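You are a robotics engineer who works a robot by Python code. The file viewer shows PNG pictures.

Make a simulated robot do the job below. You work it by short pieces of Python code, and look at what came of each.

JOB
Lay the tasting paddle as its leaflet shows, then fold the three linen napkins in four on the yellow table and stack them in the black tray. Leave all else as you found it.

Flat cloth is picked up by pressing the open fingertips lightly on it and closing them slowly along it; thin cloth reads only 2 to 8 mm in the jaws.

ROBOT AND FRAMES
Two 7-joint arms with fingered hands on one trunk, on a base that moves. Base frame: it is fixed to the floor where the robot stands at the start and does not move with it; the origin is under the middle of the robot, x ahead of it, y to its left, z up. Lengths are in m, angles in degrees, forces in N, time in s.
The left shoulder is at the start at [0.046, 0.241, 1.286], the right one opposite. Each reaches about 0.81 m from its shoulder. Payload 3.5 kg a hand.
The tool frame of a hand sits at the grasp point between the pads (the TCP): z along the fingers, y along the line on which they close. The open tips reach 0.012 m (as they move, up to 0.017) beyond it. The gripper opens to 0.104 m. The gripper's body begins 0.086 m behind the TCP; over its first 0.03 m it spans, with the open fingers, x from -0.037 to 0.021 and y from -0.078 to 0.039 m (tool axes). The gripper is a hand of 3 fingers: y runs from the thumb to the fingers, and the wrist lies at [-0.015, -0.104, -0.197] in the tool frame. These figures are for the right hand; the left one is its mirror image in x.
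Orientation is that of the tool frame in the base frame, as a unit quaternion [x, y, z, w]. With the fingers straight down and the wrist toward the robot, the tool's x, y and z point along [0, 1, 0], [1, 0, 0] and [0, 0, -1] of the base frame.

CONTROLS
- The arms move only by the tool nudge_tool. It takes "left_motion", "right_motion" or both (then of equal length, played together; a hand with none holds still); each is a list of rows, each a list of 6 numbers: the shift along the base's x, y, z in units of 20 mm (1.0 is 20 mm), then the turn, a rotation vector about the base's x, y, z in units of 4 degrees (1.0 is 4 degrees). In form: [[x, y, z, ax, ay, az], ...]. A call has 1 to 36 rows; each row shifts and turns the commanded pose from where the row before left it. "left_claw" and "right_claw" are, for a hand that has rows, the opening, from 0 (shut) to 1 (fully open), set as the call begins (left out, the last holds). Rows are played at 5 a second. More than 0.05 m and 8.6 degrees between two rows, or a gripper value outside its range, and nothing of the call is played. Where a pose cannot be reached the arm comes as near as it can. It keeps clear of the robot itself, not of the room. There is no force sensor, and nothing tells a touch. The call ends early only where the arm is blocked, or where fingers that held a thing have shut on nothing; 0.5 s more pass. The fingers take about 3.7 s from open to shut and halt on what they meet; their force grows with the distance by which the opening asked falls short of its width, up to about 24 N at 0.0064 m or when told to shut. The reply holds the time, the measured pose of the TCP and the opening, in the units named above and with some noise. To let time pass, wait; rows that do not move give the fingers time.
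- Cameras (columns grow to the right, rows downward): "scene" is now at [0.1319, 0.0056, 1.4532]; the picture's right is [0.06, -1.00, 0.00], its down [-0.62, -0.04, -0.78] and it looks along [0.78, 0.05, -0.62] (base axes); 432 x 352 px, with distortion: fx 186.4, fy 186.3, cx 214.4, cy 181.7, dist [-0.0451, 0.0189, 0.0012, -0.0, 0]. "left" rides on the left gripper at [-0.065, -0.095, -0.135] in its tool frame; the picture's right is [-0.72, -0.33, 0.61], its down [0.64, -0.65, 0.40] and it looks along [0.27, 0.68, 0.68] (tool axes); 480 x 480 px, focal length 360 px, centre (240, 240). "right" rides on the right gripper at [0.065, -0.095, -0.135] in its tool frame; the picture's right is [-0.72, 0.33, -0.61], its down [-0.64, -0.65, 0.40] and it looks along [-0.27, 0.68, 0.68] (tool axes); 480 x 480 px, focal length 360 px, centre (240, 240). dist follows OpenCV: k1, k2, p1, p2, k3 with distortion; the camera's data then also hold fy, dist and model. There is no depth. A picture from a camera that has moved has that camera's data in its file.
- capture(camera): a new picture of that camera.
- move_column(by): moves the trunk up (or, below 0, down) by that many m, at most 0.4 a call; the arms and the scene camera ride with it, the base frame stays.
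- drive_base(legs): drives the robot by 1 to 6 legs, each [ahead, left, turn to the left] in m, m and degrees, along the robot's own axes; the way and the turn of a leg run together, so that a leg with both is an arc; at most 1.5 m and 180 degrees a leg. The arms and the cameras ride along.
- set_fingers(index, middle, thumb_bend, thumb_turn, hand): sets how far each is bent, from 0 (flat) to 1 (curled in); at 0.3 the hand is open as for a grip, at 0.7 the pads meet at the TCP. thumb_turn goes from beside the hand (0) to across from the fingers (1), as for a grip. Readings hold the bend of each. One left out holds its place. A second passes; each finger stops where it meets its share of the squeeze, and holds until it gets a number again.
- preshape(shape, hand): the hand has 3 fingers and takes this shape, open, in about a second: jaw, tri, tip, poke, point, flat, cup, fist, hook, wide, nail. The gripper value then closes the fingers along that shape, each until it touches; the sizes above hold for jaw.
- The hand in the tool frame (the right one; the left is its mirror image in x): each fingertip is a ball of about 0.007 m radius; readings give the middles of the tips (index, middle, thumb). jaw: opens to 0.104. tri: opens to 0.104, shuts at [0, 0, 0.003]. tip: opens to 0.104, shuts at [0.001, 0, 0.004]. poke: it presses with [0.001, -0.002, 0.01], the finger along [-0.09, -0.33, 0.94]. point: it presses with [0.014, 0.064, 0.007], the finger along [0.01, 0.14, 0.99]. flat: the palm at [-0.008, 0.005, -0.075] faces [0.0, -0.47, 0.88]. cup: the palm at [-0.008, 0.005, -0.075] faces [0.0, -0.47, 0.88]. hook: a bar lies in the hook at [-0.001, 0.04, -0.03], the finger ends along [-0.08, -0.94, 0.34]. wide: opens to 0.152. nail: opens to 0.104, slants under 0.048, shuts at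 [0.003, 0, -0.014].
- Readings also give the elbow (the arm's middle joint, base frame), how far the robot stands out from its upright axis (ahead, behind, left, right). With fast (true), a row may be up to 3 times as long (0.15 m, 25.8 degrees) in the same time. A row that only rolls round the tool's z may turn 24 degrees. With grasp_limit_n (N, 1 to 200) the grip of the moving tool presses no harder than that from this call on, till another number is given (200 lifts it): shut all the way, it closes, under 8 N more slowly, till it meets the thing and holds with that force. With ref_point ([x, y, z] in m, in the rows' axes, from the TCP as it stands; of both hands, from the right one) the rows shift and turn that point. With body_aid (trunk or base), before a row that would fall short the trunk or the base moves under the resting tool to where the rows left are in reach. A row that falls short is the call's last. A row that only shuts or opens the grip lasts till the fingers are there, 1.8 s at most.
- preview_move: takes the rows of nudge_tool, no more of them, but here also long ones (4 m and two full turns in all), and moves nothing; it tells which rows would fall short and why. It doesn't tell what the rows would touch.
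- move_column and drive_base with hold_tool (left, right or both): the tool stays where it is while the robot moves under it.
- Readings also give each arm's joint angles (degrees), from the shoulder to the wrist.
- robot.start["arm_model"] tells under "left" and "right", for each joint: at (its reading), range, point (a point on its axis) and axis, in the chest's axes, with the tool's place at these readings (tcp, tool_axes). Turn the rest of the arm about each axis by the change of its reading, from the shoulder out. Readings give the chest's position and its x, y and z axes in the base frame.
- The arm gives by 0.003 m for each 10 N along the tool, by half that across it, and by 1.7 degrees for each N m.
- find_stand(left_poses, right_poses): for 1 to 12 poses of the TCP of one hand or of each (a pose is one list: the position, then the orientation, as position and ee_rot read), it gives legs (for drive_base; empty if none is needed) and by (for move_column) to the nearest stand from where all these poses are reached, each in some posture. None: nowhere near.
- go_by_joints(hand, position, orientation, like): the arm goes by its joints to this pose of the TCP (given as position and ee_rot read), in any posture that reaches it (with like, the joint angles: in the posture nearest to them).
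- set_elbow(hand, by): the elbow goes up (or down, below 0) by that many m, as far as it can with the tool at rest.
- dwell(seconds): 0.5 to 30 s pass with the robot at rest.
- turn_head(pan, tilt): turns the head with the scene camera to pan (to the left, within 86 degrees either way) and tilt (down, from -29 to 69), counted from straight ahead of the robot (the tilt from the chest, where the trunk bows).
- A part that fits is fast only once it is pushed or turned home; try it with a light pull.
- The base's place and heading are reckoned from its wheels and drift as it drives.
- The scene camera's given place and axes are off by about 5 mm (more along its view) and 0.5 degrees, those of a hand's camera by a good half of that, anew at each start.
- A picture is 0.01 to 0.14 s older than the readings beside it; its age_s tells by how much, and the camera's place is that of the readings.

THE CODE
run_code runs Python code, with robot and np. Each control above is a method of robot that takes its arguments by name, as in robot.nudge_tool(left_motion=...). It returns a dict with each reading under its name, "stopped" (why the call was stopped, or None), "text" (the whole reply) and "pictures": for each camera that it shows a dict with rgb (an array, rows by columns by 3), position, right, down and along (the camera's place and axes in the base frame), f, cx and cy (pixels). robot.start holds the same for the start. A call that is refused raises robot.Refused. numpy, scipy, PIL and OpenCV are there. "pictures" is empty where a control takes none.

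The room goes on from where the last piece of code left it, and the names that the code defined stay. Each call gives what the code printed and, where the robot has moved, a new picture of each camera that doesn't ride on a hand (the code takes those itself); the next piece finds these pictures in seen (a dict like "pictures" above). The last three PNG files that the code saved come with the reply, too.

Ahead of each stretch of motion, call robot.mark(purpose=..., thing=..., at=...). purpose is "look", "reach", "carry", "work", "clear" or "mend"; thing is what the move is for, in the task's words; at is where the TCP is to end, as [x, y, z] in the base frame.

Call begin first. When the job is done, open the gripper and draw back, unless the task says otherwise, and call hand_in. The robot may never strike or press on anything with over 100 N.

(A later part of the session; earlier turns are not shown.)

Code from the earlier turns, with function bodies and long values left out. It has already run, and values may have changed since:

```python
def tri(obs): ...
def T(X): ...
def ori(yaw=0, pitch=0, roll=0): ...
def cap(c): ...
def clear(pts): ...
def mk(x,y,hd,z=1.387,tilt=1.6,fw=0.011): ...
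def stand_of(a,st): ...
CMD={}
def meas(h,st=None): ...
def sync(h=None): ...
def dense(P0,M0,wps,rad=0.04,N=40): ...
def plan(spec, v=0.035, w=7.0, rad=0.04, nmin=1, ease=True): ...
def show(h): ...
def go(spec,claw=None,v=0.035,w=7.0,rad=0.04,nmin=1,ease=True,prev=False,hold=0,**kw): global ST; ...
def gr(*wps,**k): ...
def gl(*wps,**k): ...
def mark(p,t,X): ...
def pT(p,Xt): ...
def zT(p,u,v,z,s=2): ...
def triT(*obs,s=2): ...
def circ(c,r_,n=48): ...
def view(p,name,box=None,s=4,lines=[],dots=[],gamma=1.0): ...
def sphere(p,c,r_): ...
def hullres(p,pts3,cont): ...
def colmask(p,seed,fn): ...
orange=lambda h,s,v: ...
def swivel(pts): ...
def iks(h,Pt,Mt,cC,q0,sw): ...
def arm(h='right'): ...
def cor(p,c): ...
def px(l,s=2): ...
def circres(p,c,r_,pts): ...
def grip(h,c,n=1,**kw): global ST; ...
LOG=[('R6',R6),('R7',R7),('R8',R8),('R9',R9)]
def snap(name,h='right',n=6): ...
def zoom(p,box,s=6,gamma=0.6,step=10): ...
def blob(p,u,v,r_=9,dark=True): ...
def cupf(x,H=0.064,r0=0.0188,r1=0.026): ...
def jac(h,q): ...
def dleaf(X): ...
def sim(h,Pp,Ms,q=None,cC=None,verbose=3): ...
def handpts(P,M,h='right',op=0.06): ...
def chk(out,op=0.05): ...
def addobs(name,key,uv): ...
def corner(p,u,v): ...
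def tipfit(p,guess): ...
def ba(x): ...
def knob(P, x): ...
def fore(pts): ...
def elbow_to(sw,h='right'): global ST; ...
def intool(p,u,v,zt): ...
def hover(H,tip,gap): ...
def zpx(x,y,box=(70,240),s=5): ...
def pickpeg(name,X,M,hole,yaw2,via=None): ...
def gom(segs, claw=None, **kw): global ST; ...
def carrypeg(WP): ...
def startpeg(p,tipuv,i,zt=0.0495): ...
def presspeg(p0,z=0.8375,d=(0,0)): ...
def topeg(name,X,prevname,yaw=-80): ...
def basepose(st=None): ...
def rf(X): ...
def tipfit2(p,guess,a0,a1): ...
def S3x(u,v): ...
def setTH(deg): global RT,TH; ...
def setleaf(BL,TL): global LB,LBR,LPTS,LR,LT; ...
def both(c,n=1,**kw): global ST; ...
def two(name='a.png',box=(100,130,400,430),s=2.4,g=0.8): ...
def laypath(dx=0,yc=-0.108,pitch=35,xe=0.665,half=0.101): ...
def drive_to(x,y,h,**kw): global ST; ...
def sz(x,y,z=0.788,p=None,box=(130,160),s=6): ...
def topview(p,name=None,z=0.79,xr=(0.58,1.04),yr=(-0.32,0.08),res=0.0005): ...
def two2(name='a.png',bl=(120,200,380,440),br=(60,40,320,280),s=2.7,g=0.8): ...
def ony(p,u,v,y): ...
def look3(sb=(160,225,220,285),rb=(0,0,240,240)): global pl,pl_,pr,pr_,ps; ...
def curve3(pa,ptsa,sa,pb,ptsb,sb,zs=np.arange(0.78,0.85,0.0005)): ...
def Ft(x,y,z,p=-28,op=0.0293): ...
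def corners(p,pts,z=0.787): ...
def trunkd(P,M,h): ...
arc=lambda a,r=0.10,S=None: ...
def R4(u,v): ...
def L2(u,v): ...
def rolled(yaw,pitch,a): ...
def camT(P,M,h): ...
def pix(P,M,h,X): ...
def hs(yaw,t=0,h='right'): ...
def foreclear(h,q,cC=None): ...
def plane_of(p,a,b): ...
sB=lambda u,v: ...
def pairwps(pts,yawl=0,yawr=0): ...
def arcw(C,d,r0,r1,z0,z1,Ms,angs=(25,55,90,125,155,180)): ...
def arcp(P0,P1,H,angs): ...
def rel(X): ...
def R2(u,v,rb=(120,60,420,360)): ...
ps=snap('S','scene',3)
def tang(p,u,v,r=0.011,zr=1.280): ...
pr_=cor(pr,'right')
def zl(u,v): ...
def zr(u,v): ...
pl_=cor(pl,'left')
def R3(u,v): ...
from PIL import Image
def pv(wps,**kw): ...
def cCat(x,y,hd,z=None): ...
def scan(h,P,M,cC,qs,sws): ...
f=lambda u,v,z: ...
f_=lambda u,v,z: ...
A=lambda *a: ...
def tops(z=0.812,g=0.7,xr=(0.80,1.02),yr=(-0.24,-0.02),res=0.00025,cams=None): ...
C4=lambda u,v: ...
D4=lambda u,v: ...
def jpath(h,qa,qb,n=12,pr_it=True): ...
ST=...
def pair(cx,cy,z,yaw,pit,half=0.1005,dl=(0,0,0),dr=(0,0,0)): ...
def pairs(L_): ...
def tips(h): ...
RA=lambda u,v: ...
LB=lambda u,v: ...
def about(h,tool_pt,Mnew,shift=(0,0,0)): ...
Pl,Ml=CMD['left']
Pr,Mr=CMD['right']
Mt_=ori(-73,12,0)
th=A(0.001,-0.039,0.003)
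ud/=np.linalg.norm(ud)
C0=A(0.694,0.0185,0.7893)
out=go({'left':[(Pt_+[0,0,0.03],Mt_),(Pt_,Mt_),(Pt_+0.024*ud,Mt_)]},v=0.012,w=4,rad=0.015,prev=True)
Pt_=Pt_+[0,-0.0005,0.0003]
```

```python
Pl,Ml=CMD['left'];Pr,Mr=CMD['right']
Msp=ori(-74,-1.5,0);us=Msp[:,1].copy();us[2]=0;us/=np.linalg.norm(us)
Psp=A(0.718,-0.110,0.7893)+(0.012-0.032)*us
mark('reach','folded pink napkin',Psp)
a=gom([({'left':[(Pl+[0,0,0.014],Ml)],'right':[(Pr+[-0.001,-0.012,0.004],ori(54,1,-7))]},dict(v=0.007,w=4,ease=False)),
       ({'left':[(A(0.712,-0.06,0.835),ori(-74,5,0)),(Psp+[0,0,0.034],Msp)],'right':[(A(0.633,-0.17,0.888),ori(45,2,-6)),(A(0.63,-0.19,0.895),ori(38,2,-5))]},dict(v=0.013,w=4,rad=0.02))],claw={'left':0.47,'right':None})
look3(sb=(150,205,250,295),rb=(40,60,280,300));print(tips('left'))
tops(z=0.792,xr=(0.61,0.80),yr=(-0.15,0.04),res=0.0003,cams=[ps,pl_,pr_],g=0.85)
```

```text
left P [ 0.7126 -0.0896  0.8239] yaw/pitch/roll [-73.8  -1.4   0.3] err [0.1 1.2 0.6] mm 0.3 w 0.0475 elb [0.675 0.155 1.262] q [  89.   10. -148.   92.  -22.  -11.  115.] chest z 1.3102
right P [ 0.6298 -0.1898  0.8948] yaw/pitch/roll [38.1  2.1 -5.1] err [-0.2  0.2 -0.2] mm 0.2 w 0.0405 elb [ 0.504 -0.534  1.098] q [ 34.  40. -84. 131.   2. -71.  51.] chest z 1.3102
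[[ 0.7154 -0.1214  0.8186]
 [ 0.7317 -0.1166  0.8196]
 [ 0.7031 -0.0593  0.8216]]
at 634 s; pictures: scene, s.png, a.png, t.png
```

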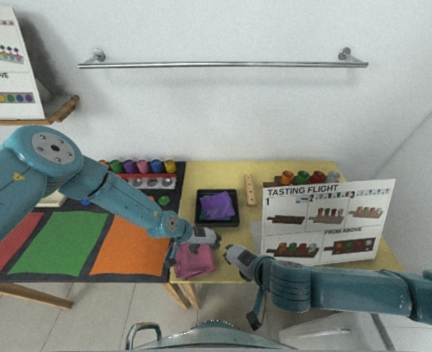

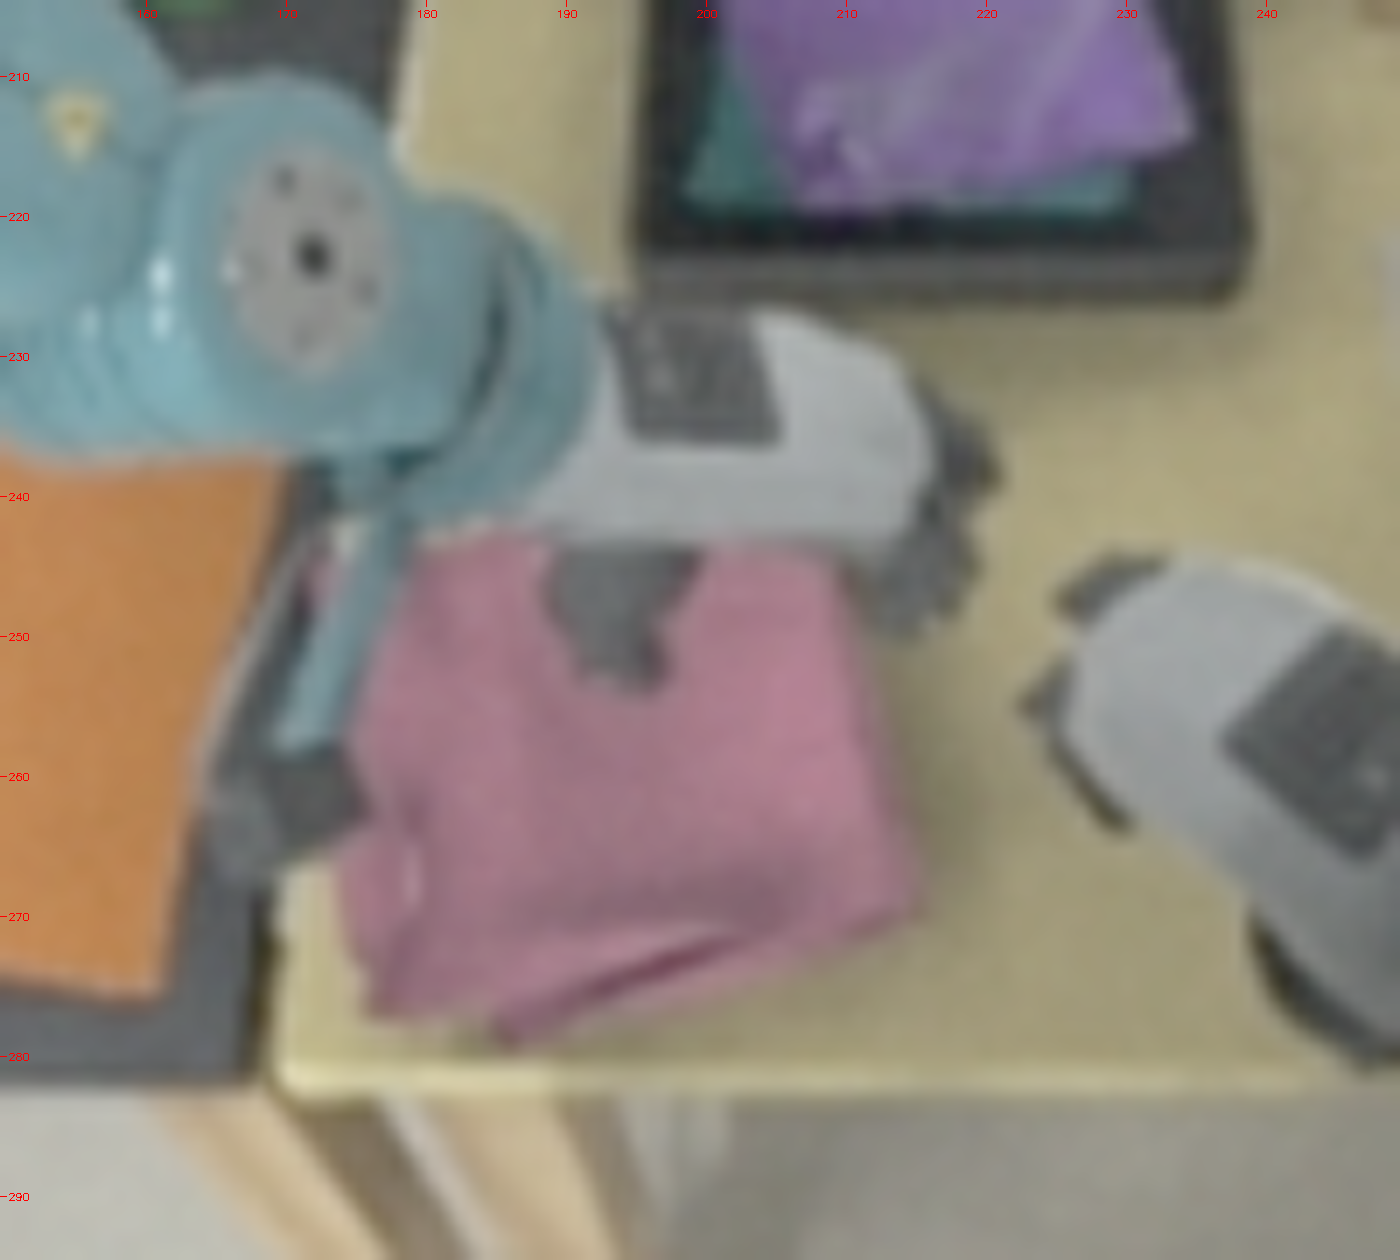

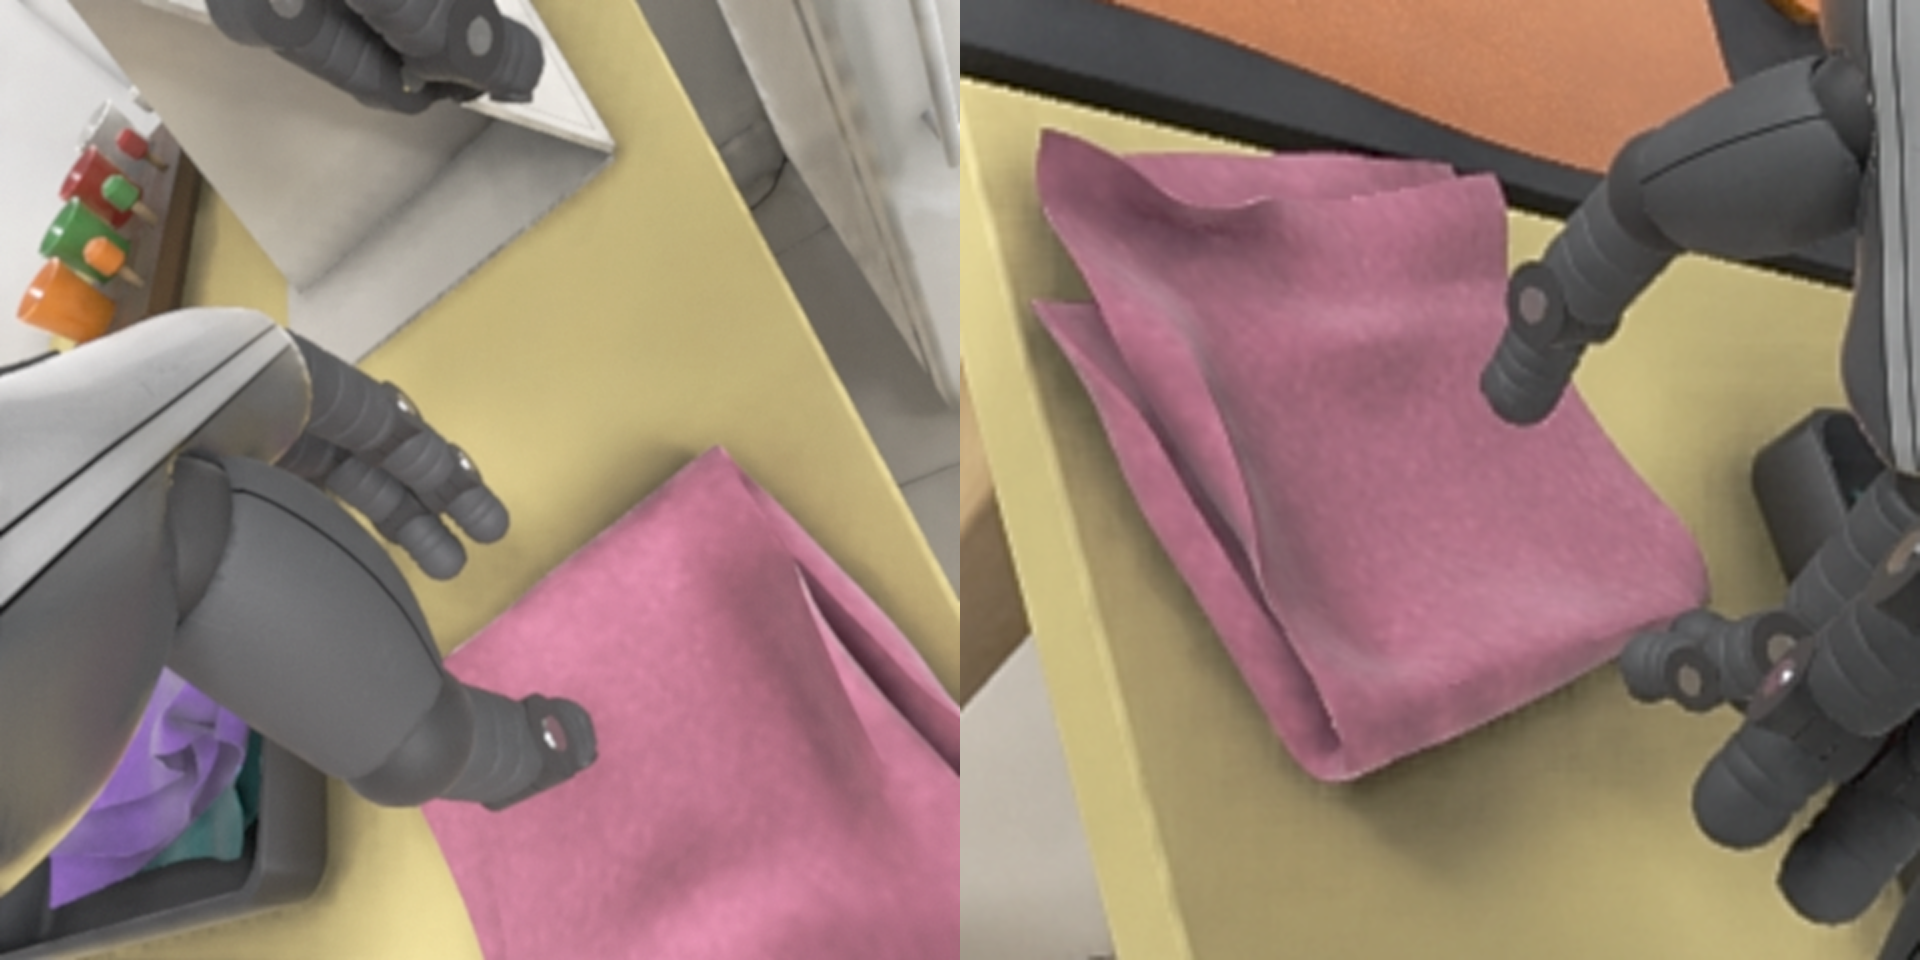

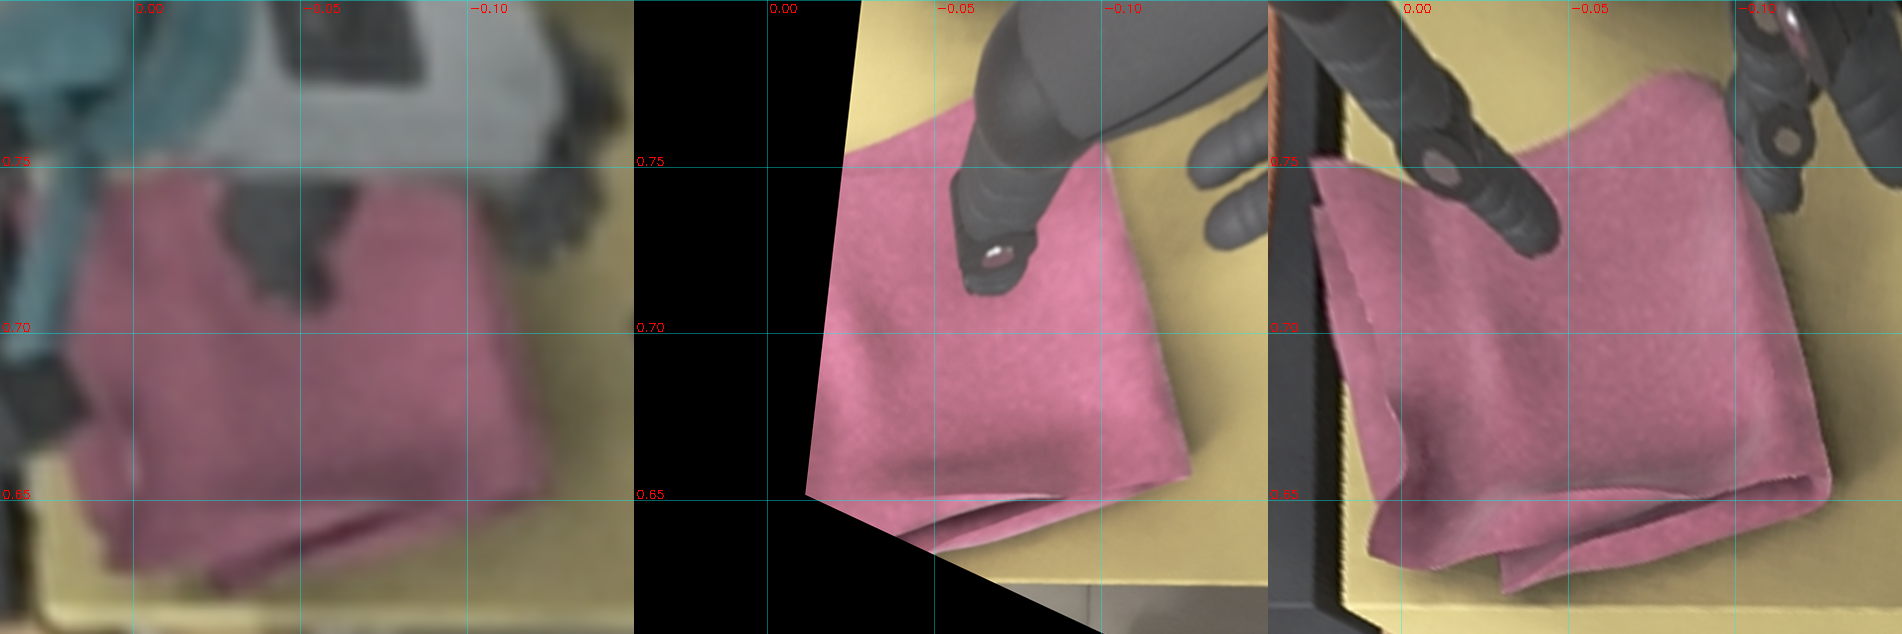

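```python
Ls=[(i,p) for i,(n,p) in enumerate(LOG) if n=='L' and p['st']['time_s']>556]
ims=[];sel=[]
for i,p in Ls:
    uv=pT(cor(p,'left'),A(0.95,-0.075,0.815)); uv=np.ravel(uv)
    print(i,p['st']['time_s'],uv.round())
for i,p in Ls:
    if p['st']['time_s'] in [x for x in [p['st']['time_s']] if 589<x<591 or 594<x<596 or 613<x<615 or 626<x<628 or 633<x<635 or 602<x<604]:
        uv=np.ravel(pT(cor(p,'left'),A(0.93,-0.085,0.815)));u0=int(np.clip(uv[0]-45,0,390));v0=int(np.clip(uv[1]-45,0,390))
        ims.append(zoom(p,(u0,v0,u0+90,v0+90),7,gamma=0.6));sel.append((i,u0,v0))
print(sel)
while len(ims)%3: ims.append(ims[0]*0)
Image.fromarray(np.vstack([np.hstack(ims[k:k+3]) for k in range(0,len(ims),3)])).save('a.png')
```

```text
370 557.4 [330. 515.]
373 558.8 [282. 366.]
376 566.2 [ 482. 1071.]
379 570.7 [ 477. 1236.]
382 574.5 [ 501. 1194.]
385 578.6 [520. 905.]
388 581.0 [664. 572.]
391 585.4 [404. 194.]
394 589.6 [226. 103.]
397 594.8 [107. 538.]
400 596.6 [-36. 909.]
403 600.8 [-63. 852.]
406 603.4 [ 92. 591.]
409 606.5 [ 39. 381.]
412 614.1 [ 66. 425.]
415 617.0 [ 28. 394.]
418 621.2 [  7. 349.]
421 624.0 [ -4. 387.]
424 626.8 [ 81. 386.]
427 628.7 [ 48. 349.]
430 631.9 [ 29. 366.]
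433 634.0 [ 14. 436.]
[(394, 190, 51), (397, 80, 390), (406, 65, 390), (412, 35, 358), (424, 49, 321), (433, 0, 370)]
at 634 s; pictures: a.png
```

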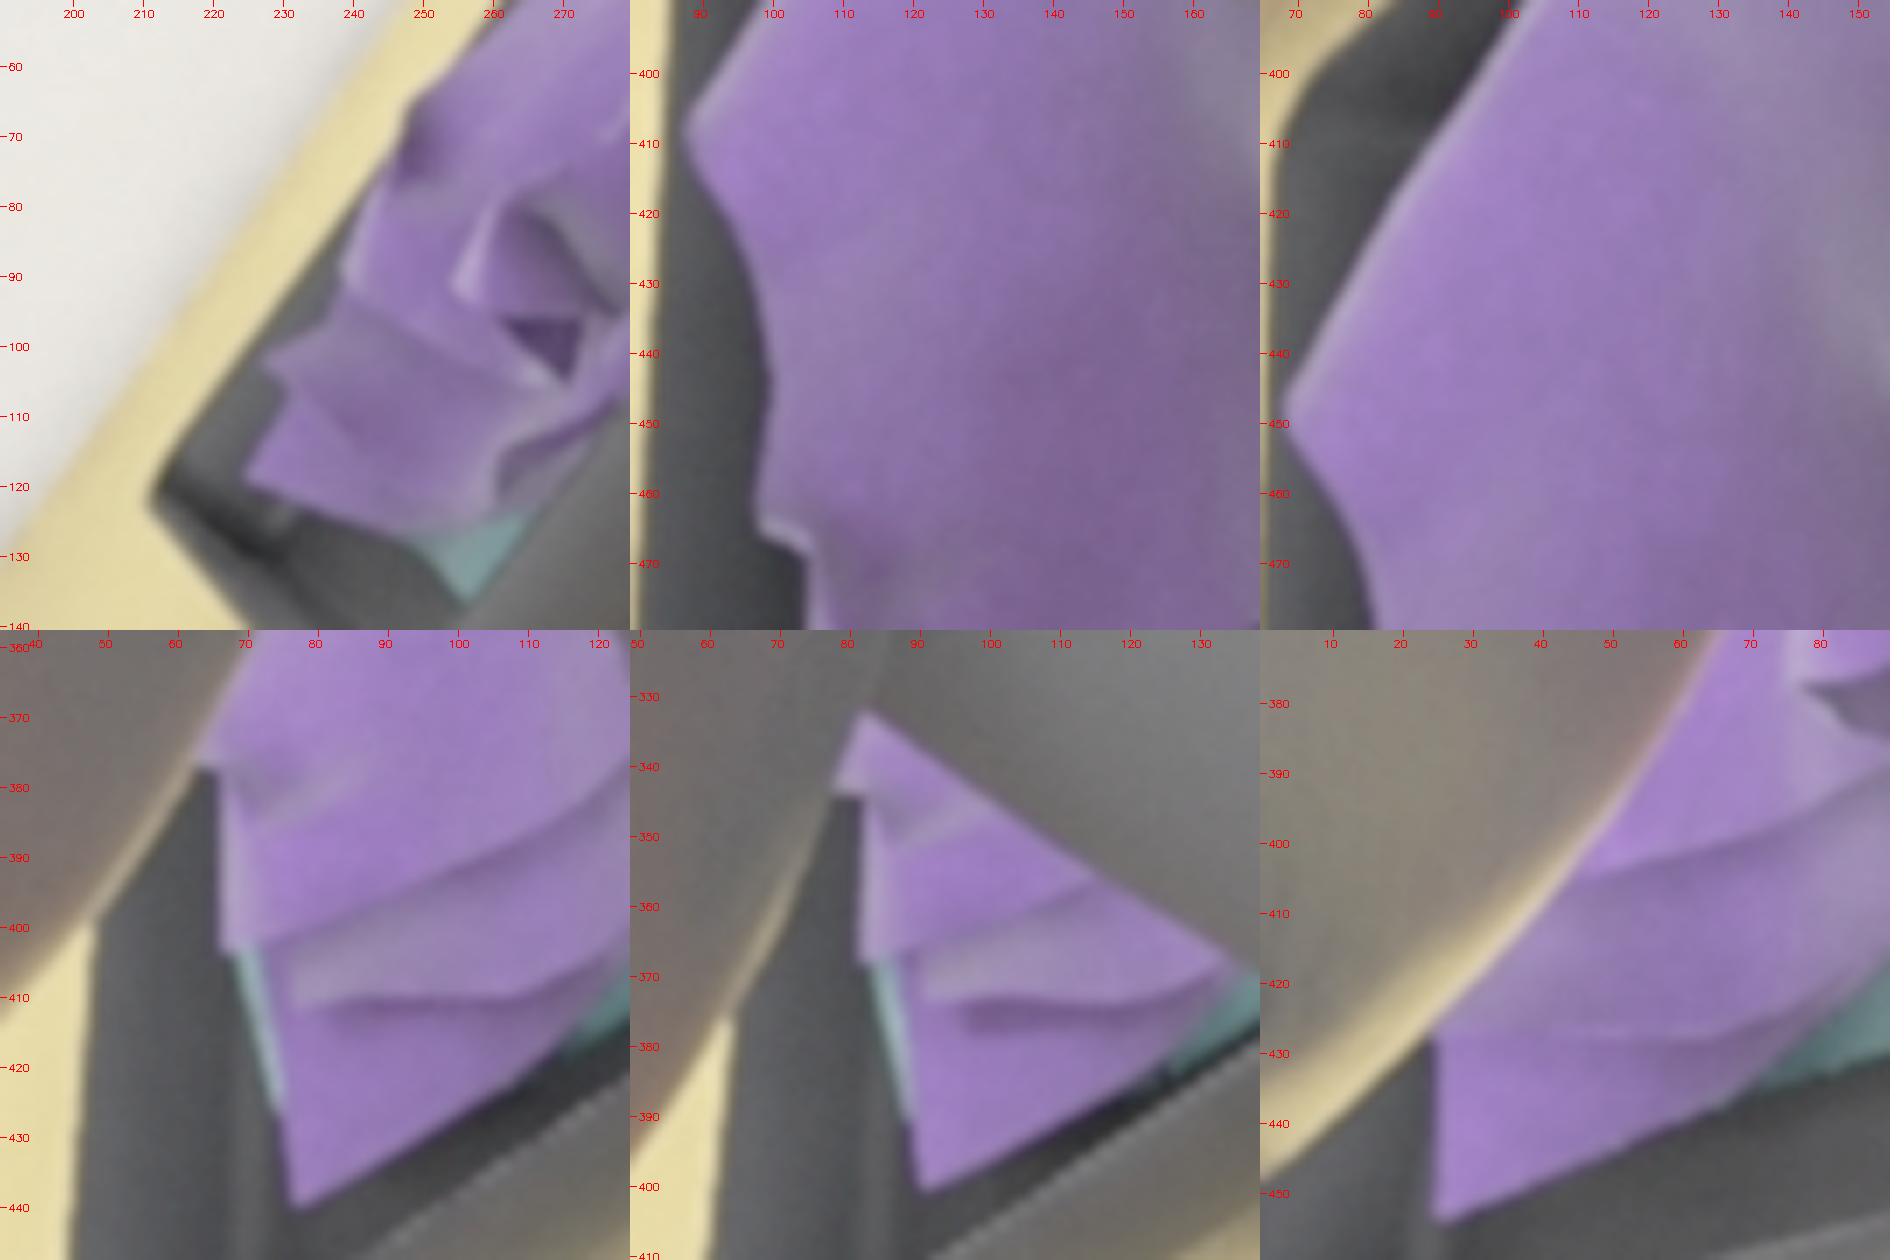

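```python
g_=lambda i:cor(LOG[i][1],'left')
obs={'low':[(394,224.3,118.5),(412,76.7,440.3),(424,90.3,401),(433,24.3,454.2)],
     'mid':[(394,226.8,101.8),(412,76.3,411.5),(424,90.2,373.2),(433,23.5,427)],
     'top':[(394,238.3,90.5),(412,66.2,404),(424,81.3,368.3)],
     'notch':[(394,247.5,65.5),(397,97.3,465),(412,62.5,377),(424,77.5,344)],
     'spine back':[(397,87,409),(406,68,449)]}
PC={}
for nm,o in obs.items():
    X,e=tri([(g_(i),u,v) for i,u,v in o]);PC[nm]=T(X);print(nm,T(X).round(4),e)
print(np.linalg.norm(PC['low']-PC['top']),np.linalg.norm(PC['low']-PC['mid']))
```

```text
low [ 0.9461 -0.0611  0.8072] [0.0005, 0.0001, 0.0004, 0.0008]
mid [ 0.9271 -0.076   0.8203] [0.0007, 0.0002, 0.0006, 0.0008]
top [ 0.9534 -0.0941  0.813 ] [0.0018, 0.001, 0.0009]
notch [ 0.9538 -0.1196  0.8196] [0.0014, 0.002, 0.0013, 0.0003]
spine back [ 0.9948 -0.183   0.8057] [0.0003, 0.0003]
0.03427432455418694 0.027526377028238992
at 634 s; pictures: none, as the robot has not moved
```

```python
Psp=A(0.7112,-0.0942,0.7891)
a=go({'left':[(Psp+[0,0,0.010],Msp),(Psp,Msp)]},v=0.008,rad=0.003)
print(tips('left'))
a=go({'left':[(Psp+[0,0,0.0005]-0.020*us,ori(-74,-1,0))]},v=0.0027,ease=False,claw=0,grasp_limit_n=14,hold=2)
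look3(sb=(150,205,250,295),rb=(40,60,280,300));print(tips('left'),np.round(ST['left_fingertips'],4)[:,1])
```

```text
left P [ 0.7112 -0.0939  0.7918] yaw/pitch/roll [-73.9  -1.1   0.1] err [-0.   0.3  2.7] mm 0.4 w 0.0475 elb [0.667 0.153 1.227] q [  82.   10. -145.   85.  -24.   -9.  113.] chest z 1.3103
[[ 0.7139 -0.1258  0.7867]
 [ 0.7302 -0.121   0.7876]
 [ 0.7017 -0.0636  0.7893]]
left P [ 0.7064 -0.0753  0.7929] yaw/pitch/roll [-73.8  -1.    0.3] err [ 0.7 -0.3  3.3] mm 0.4 w 0.0 elb [0.665 0.173 1.229] q [  82.   13. -145.   88.  -25.  -10.  111.] chest z 1.3103
[[ 0.7019 -0.0818  0.7878]
 [ 0.7185 -0.0758  0.7865]
 [ 0.7032 -0.063   0.7888]] [ 0.0051  0.004  -0.0126]
at 638 s; pictures: scene, s.png, a.png
```

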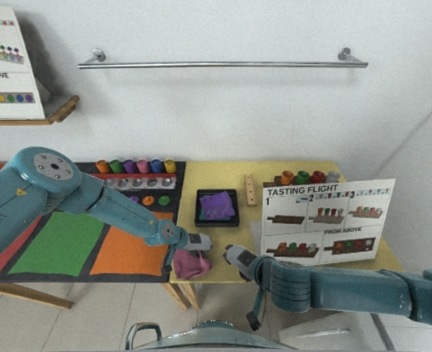

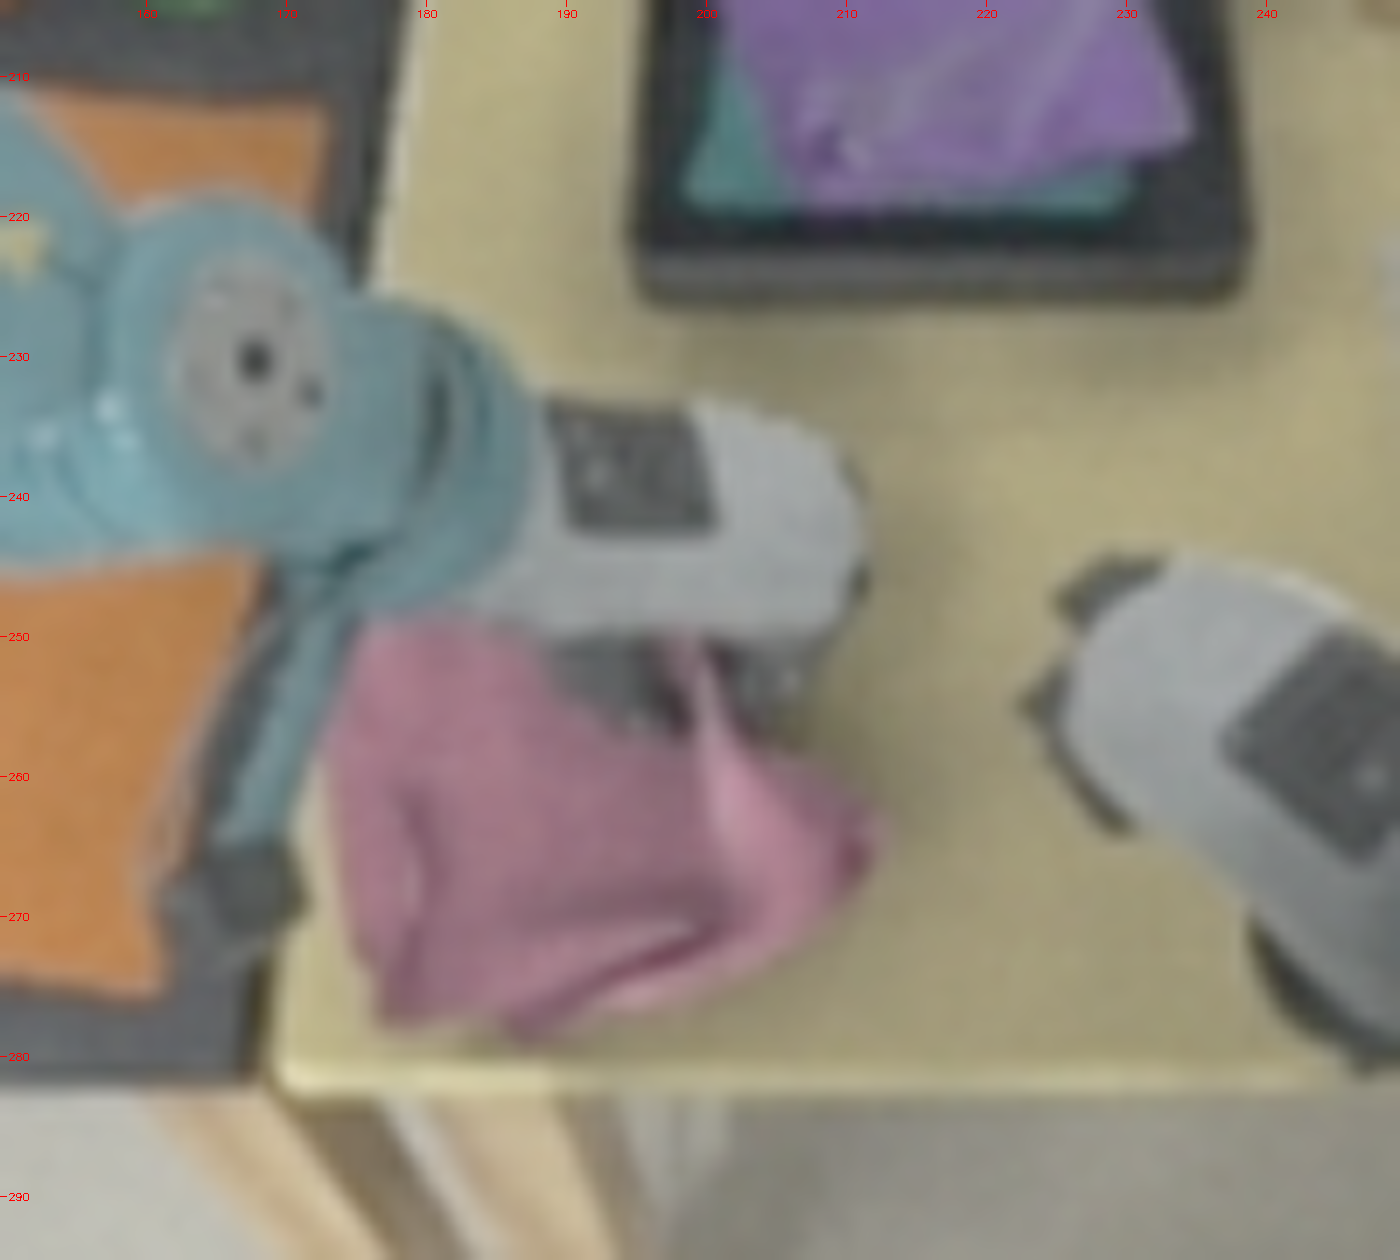

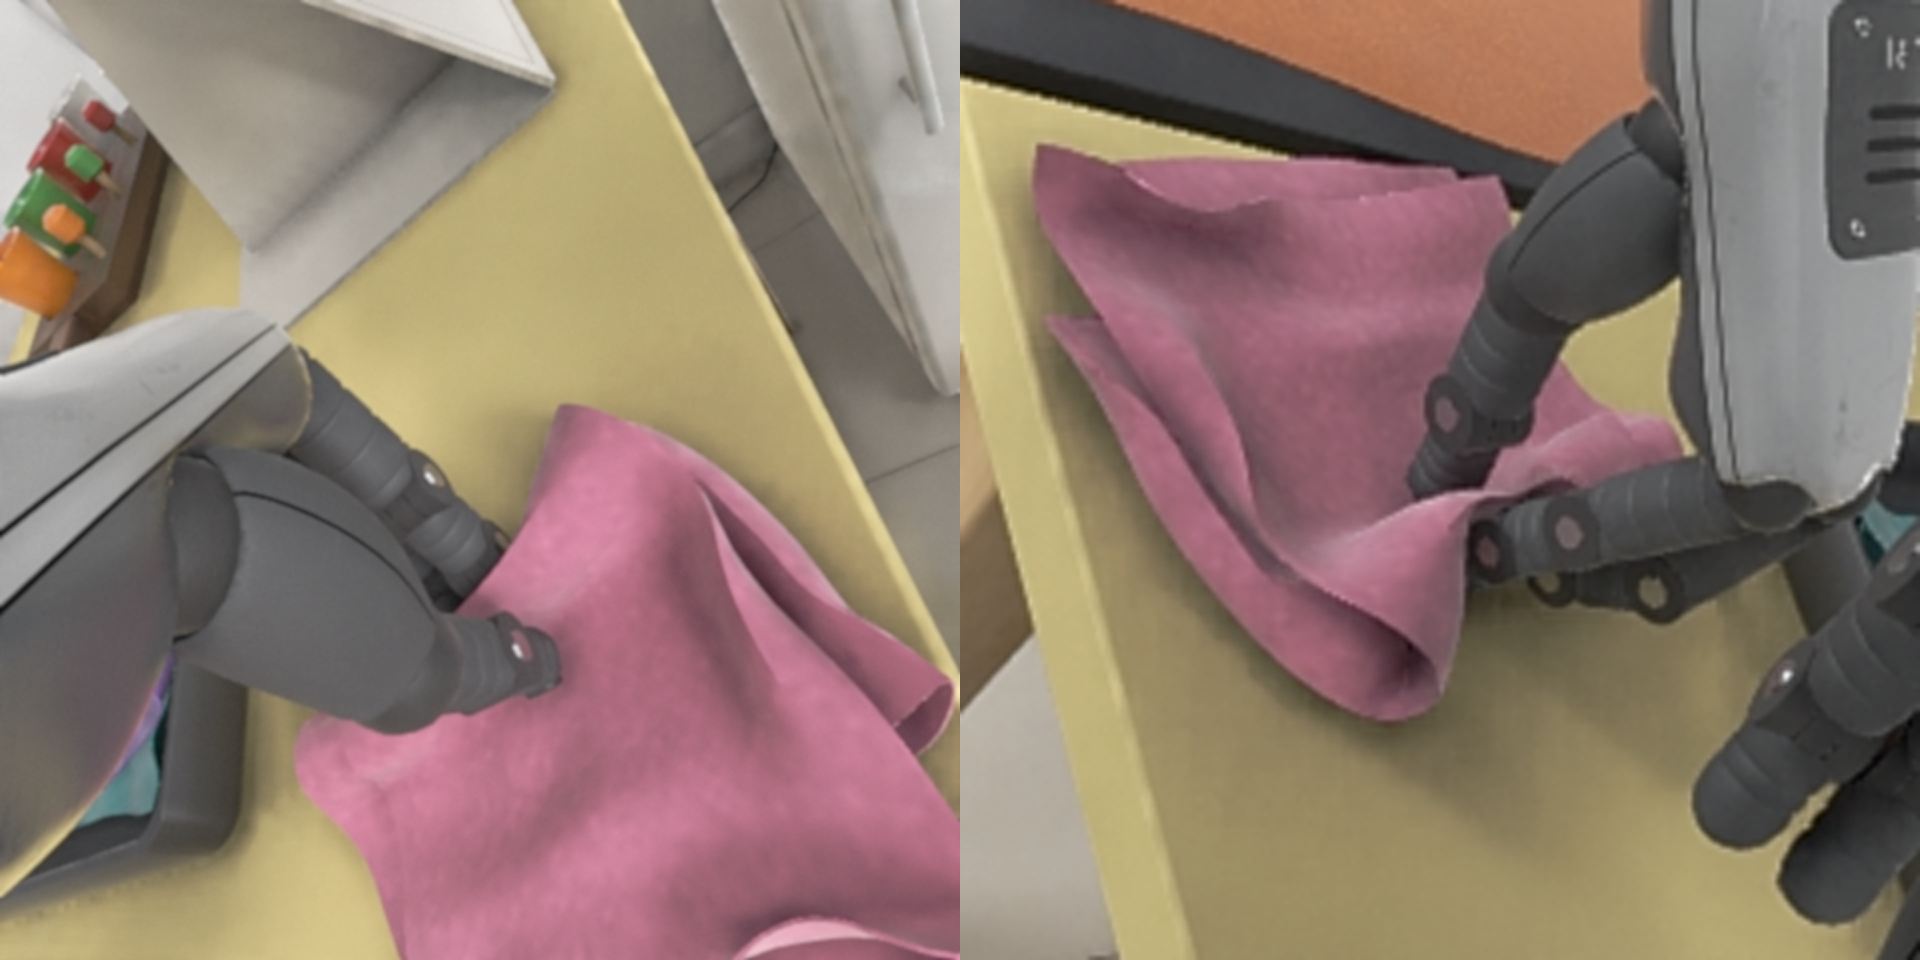

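```python
mark('carry','folded pink napkin into the black tray',(0.935,-0.131,0.84))
Pl,Ml=CMD['left']
a=gom([({'left':[(Pl+[0,-0.0005,0.005],Ml)]},dict(v=0.002,ease=False)),
       ({'left':[(Pl+[-0.001,0.004,0.04],Ml)]},dict(v=0.008,ease=False)),
       ({'left':[(A(0.703,-0.05,0.877),ori(-73,2,0)),(A(0.725,-0.05,0.94),ori(-66,5,0))]},dict(v=0.013,w=4,rad=0.03))],claw=0,grasp_limit_n=15)
look3(sb=(150,195,250,285),rb=(0,0,320,320));print(np.round(ST['left_fingertips'],4)[:,1])
```

```text
left P [ 0.725  -0.0491  0.941 ] yaw/pitch/roll [-66.1   4.8  -0.1] err [0.  0.9 1. ] mm 0.2 w 0.0 elb [0.654 0.237 1.349] q [ 106.   26. -147.  114.  -15.  -14.  110.] chest z 1.3102
[ 0.0046  0.0025 -0.0126]
at 643 s; pictures: scene, s.png, a.png
```

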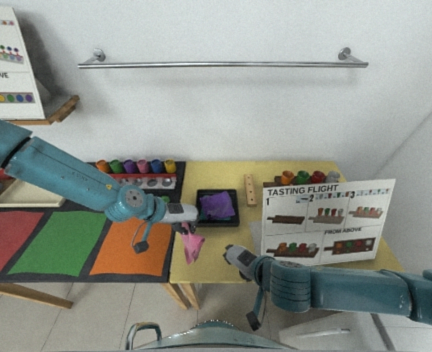

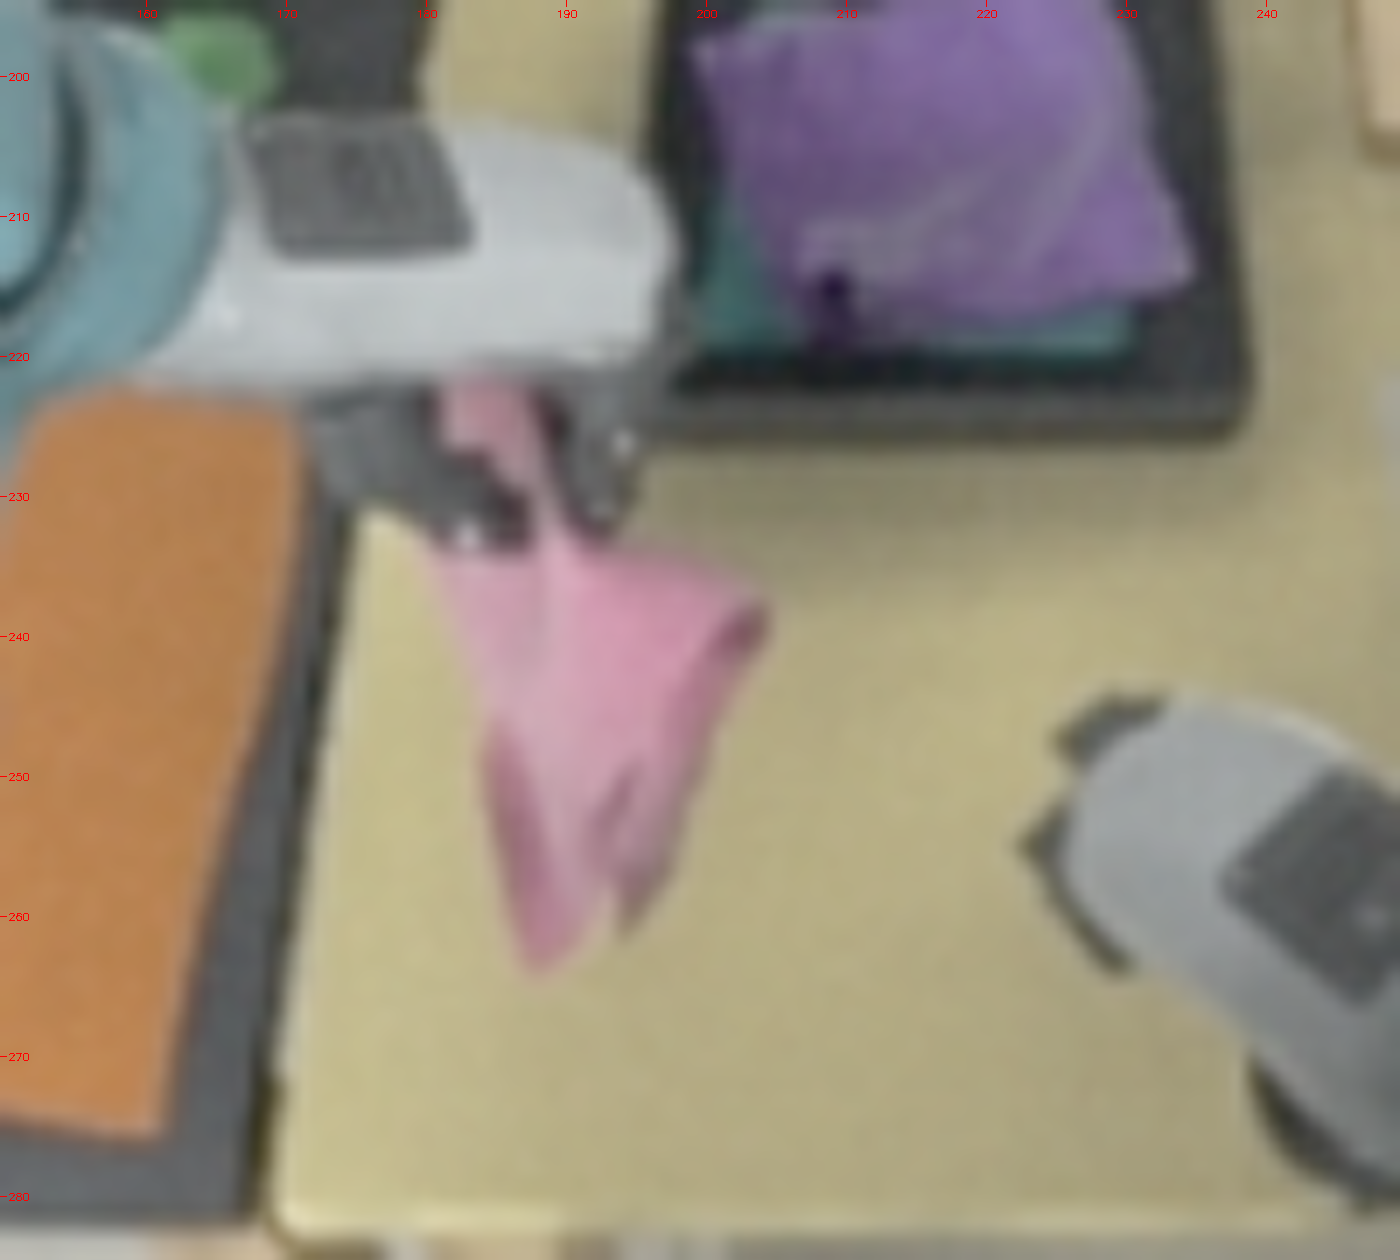

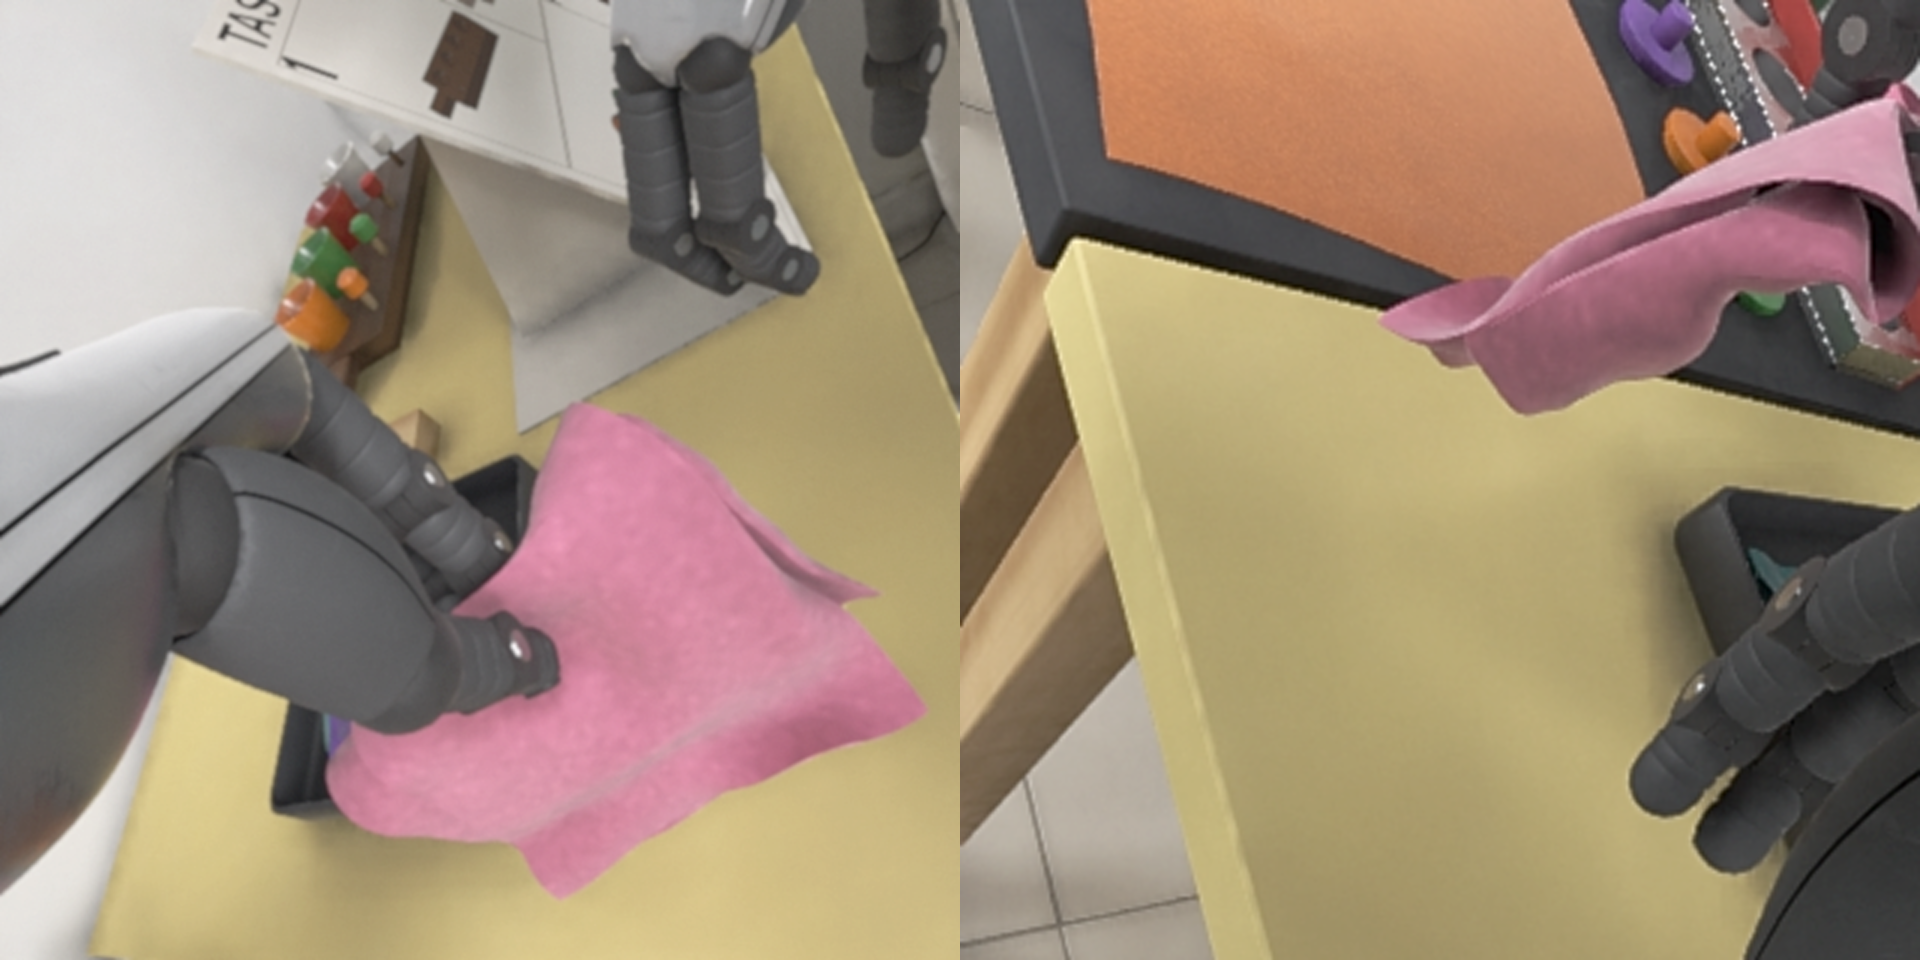

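```python
Pm,Mm=meas('left')[:2]
R3_=lambda u,v:((u-960+.5)/3-.5,(v+.5)/3-.5)
for nm,l,r_,s_ in [('top tube',(926,711),(1381,322),(188,264)),('bottom tube',(879,594),(1527,415),(194.3,261.5)),('spine front',(575,405),(1880,322),(204.3,237.5))]:
    X,e=tri([(pl_,*L2(*l)),(pr_,*R3_(*r_)),(ps,*s_)]);print(nm,T(X).round(3),(Mm.T@(T(X)-Pm)).round(3),e)
o=T(pl_['position'])
for nm,(u,v) in {'L4c':(563,898),'Bsp':(328,770)}.items():
    dd=zT(pl_,u,v,0.8)-o
    for zz in (-0.01,0.01,0.08,0.10,0.11):
        t=(zz-(Mm.T@(o-Pm))[2])/(Mm.T@dd)[2];print(nm,(Mm.T@(o+t*dd-Pm)).round(3),end=' | ')
    print()
ty=-0.131
wps=[(A(0.775,-0.095,0.955),ori(-32,6)),(A(0.835,ty,0.95),ori(0,7))]
tail=[(A(0.85,ty,0.925),ori(0,7)),(A(0.88,ty,0.895),ori(0,8)),(A(0.915,ty,0.868),ori(0,9)),(A(0.945,ty,0.842),ori(0,12))]
out=go({'left':wps+tail},prev=True,w=4,v=0.025)
q=sim('left',out['left'][1],out['left'][2],verbose=3)
```

```text
top tube [ 0.655 -0.038  0.849] [-0.059 -0.046  0.089] [0.0018, 0.0004, 0.0022]
bottom tube [ 0.66  -0.067  0.869] [-0.067 -0.016  0.071] [0.0037, 0.0125, 0.0092]
spine front [ 0.697 -0.095  0.945] [-0.044  0.031 -0.002] [0.0032, 0.0028, 0.0026]
L4c [ 0.006 -0.062 -0.01 ] | L4c [ 0.018 -0.056  0.01 ] | L4c [ 0.058 -0.037  0.08 ] | L4c [ 0.069 -0.032  0.1  ] | L4c [ 0.075 -0.029  0.11 ] | 
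Bsp [ 0.054 -0.01  -0.01 ] | Bsp [0.073 0.004 0.01 ] | Bsp [0.14  0.052 0.08 ] | Bsp [0.159 0.066 0.1  ] | Bsp [0.169 0.073 0.11 ] | 
24 every row is in reach
left fingertips at the last pose, as now bent (base frame): [[0.86, 0.427, 0.839], [0.849, 0.44, 0.838], [0.844, 0.422, 0.837]]
0 [ 0.725 -0.05   0.94 ] [ 106.   26. -147.  114.  -15.  -14.  110.] err 0.000 sw -135 elb [0.65 0.24 1.35] leaf: fore 0.368 hand 0.222 cam 0.341
3 [ 0.74  -0.063  0.944] [ 107.   21. -147.  115.   -7.  -24.  114.] err 0.000 sw -136 elb [0.66 0.21 1.35] leaf: fore 0.352 hand 0.207 cam 0.314
6 [ 0.758 -0.079  0.95 ] [ 108.   16. -146.  114.    3.  -33.  119.] err 0.000 sw -137 elb [0.67 0.18 1.36] leaf: fore 0.330 hand 0.191 cam 0.278
9 [ 0.776 -0.094  0.953] [ 108.   10. -144.  112.   14.  -42.  123.] err 0.000 sw -137 elb [0.67 0.15 1.36] leaf: fore 0.304 hand 0.176 cam 0.240
12 [ 0.797 -0.108  0.953] [ 107.    4. -142.  107.   26.  -48.  126.] err 0.000 sw -137 elb [0.68 0.12 1.36] leaf: fore 0.272 hand 0.163 cam 0.198
15 [ 0.82  -0.122  0.951] [ 105.   -1. -139.   99.   37.  -53.  127.] err 0.000 sw -136 elb [0.68 0.09 1.35] leaf: fore 0.236 hand 0.152 cam 0.153
18 [ 0.848 -0.131  0.929] [  99.   -6. -139.   87.   44.  -54.  126.] err 0.000 sw -135 elb [0.68 0.07 1.32] leaf: fore 0.194 hand 0.142 cam 0.104
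21 [ 0.902 -0.131  0.878] [  88.  -10. -143.   64.   44.  -45.  120.] err 0.000 sw -135 elb [0.67 0.05 1.26] leaf: fore 0.158 hand 0.147 cam 0.071
24 [ 0.945 -0.131  0.842] [  74.  -15. -145.   36.   46.  -35.  110.] err 0.000 sw -135 elb [0.64 0.03 1.19] leaf: fore 0.150 hand 0.150 cam 0.087
at 643 s; pictures: scene
```

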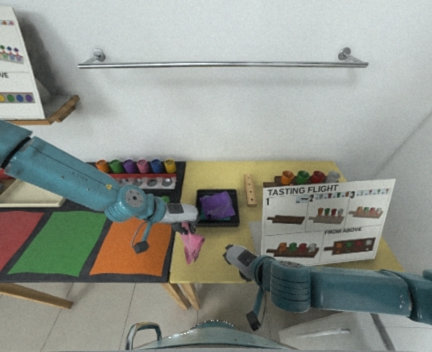

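```python
ty=-0.133
a=go({'left':[(A(0.778,-0.097,0.955),ori(-32,6)),(A(0.842,ty,0.948),ori(-2,7)),(A(0.862,ty,0.927),ori(0,7))]},w=3.8,v=0.02)
look3(sb=(175,170,255,250),rb=(120,0,440,320))
```

```text
left P [ 0.8627 -0.1319  0.9277] yaw/pitch/roll [0.1 7.4 0.1] err [0.7 1.1 0.7] mm 0.5 w 0.0 elb [0.673 0.121 1.244] q [  83.    5. -116.   83.   33.  -65.  106.] chest z 1.3113
at 647 s; pictures: scene, s.png, a.png
```

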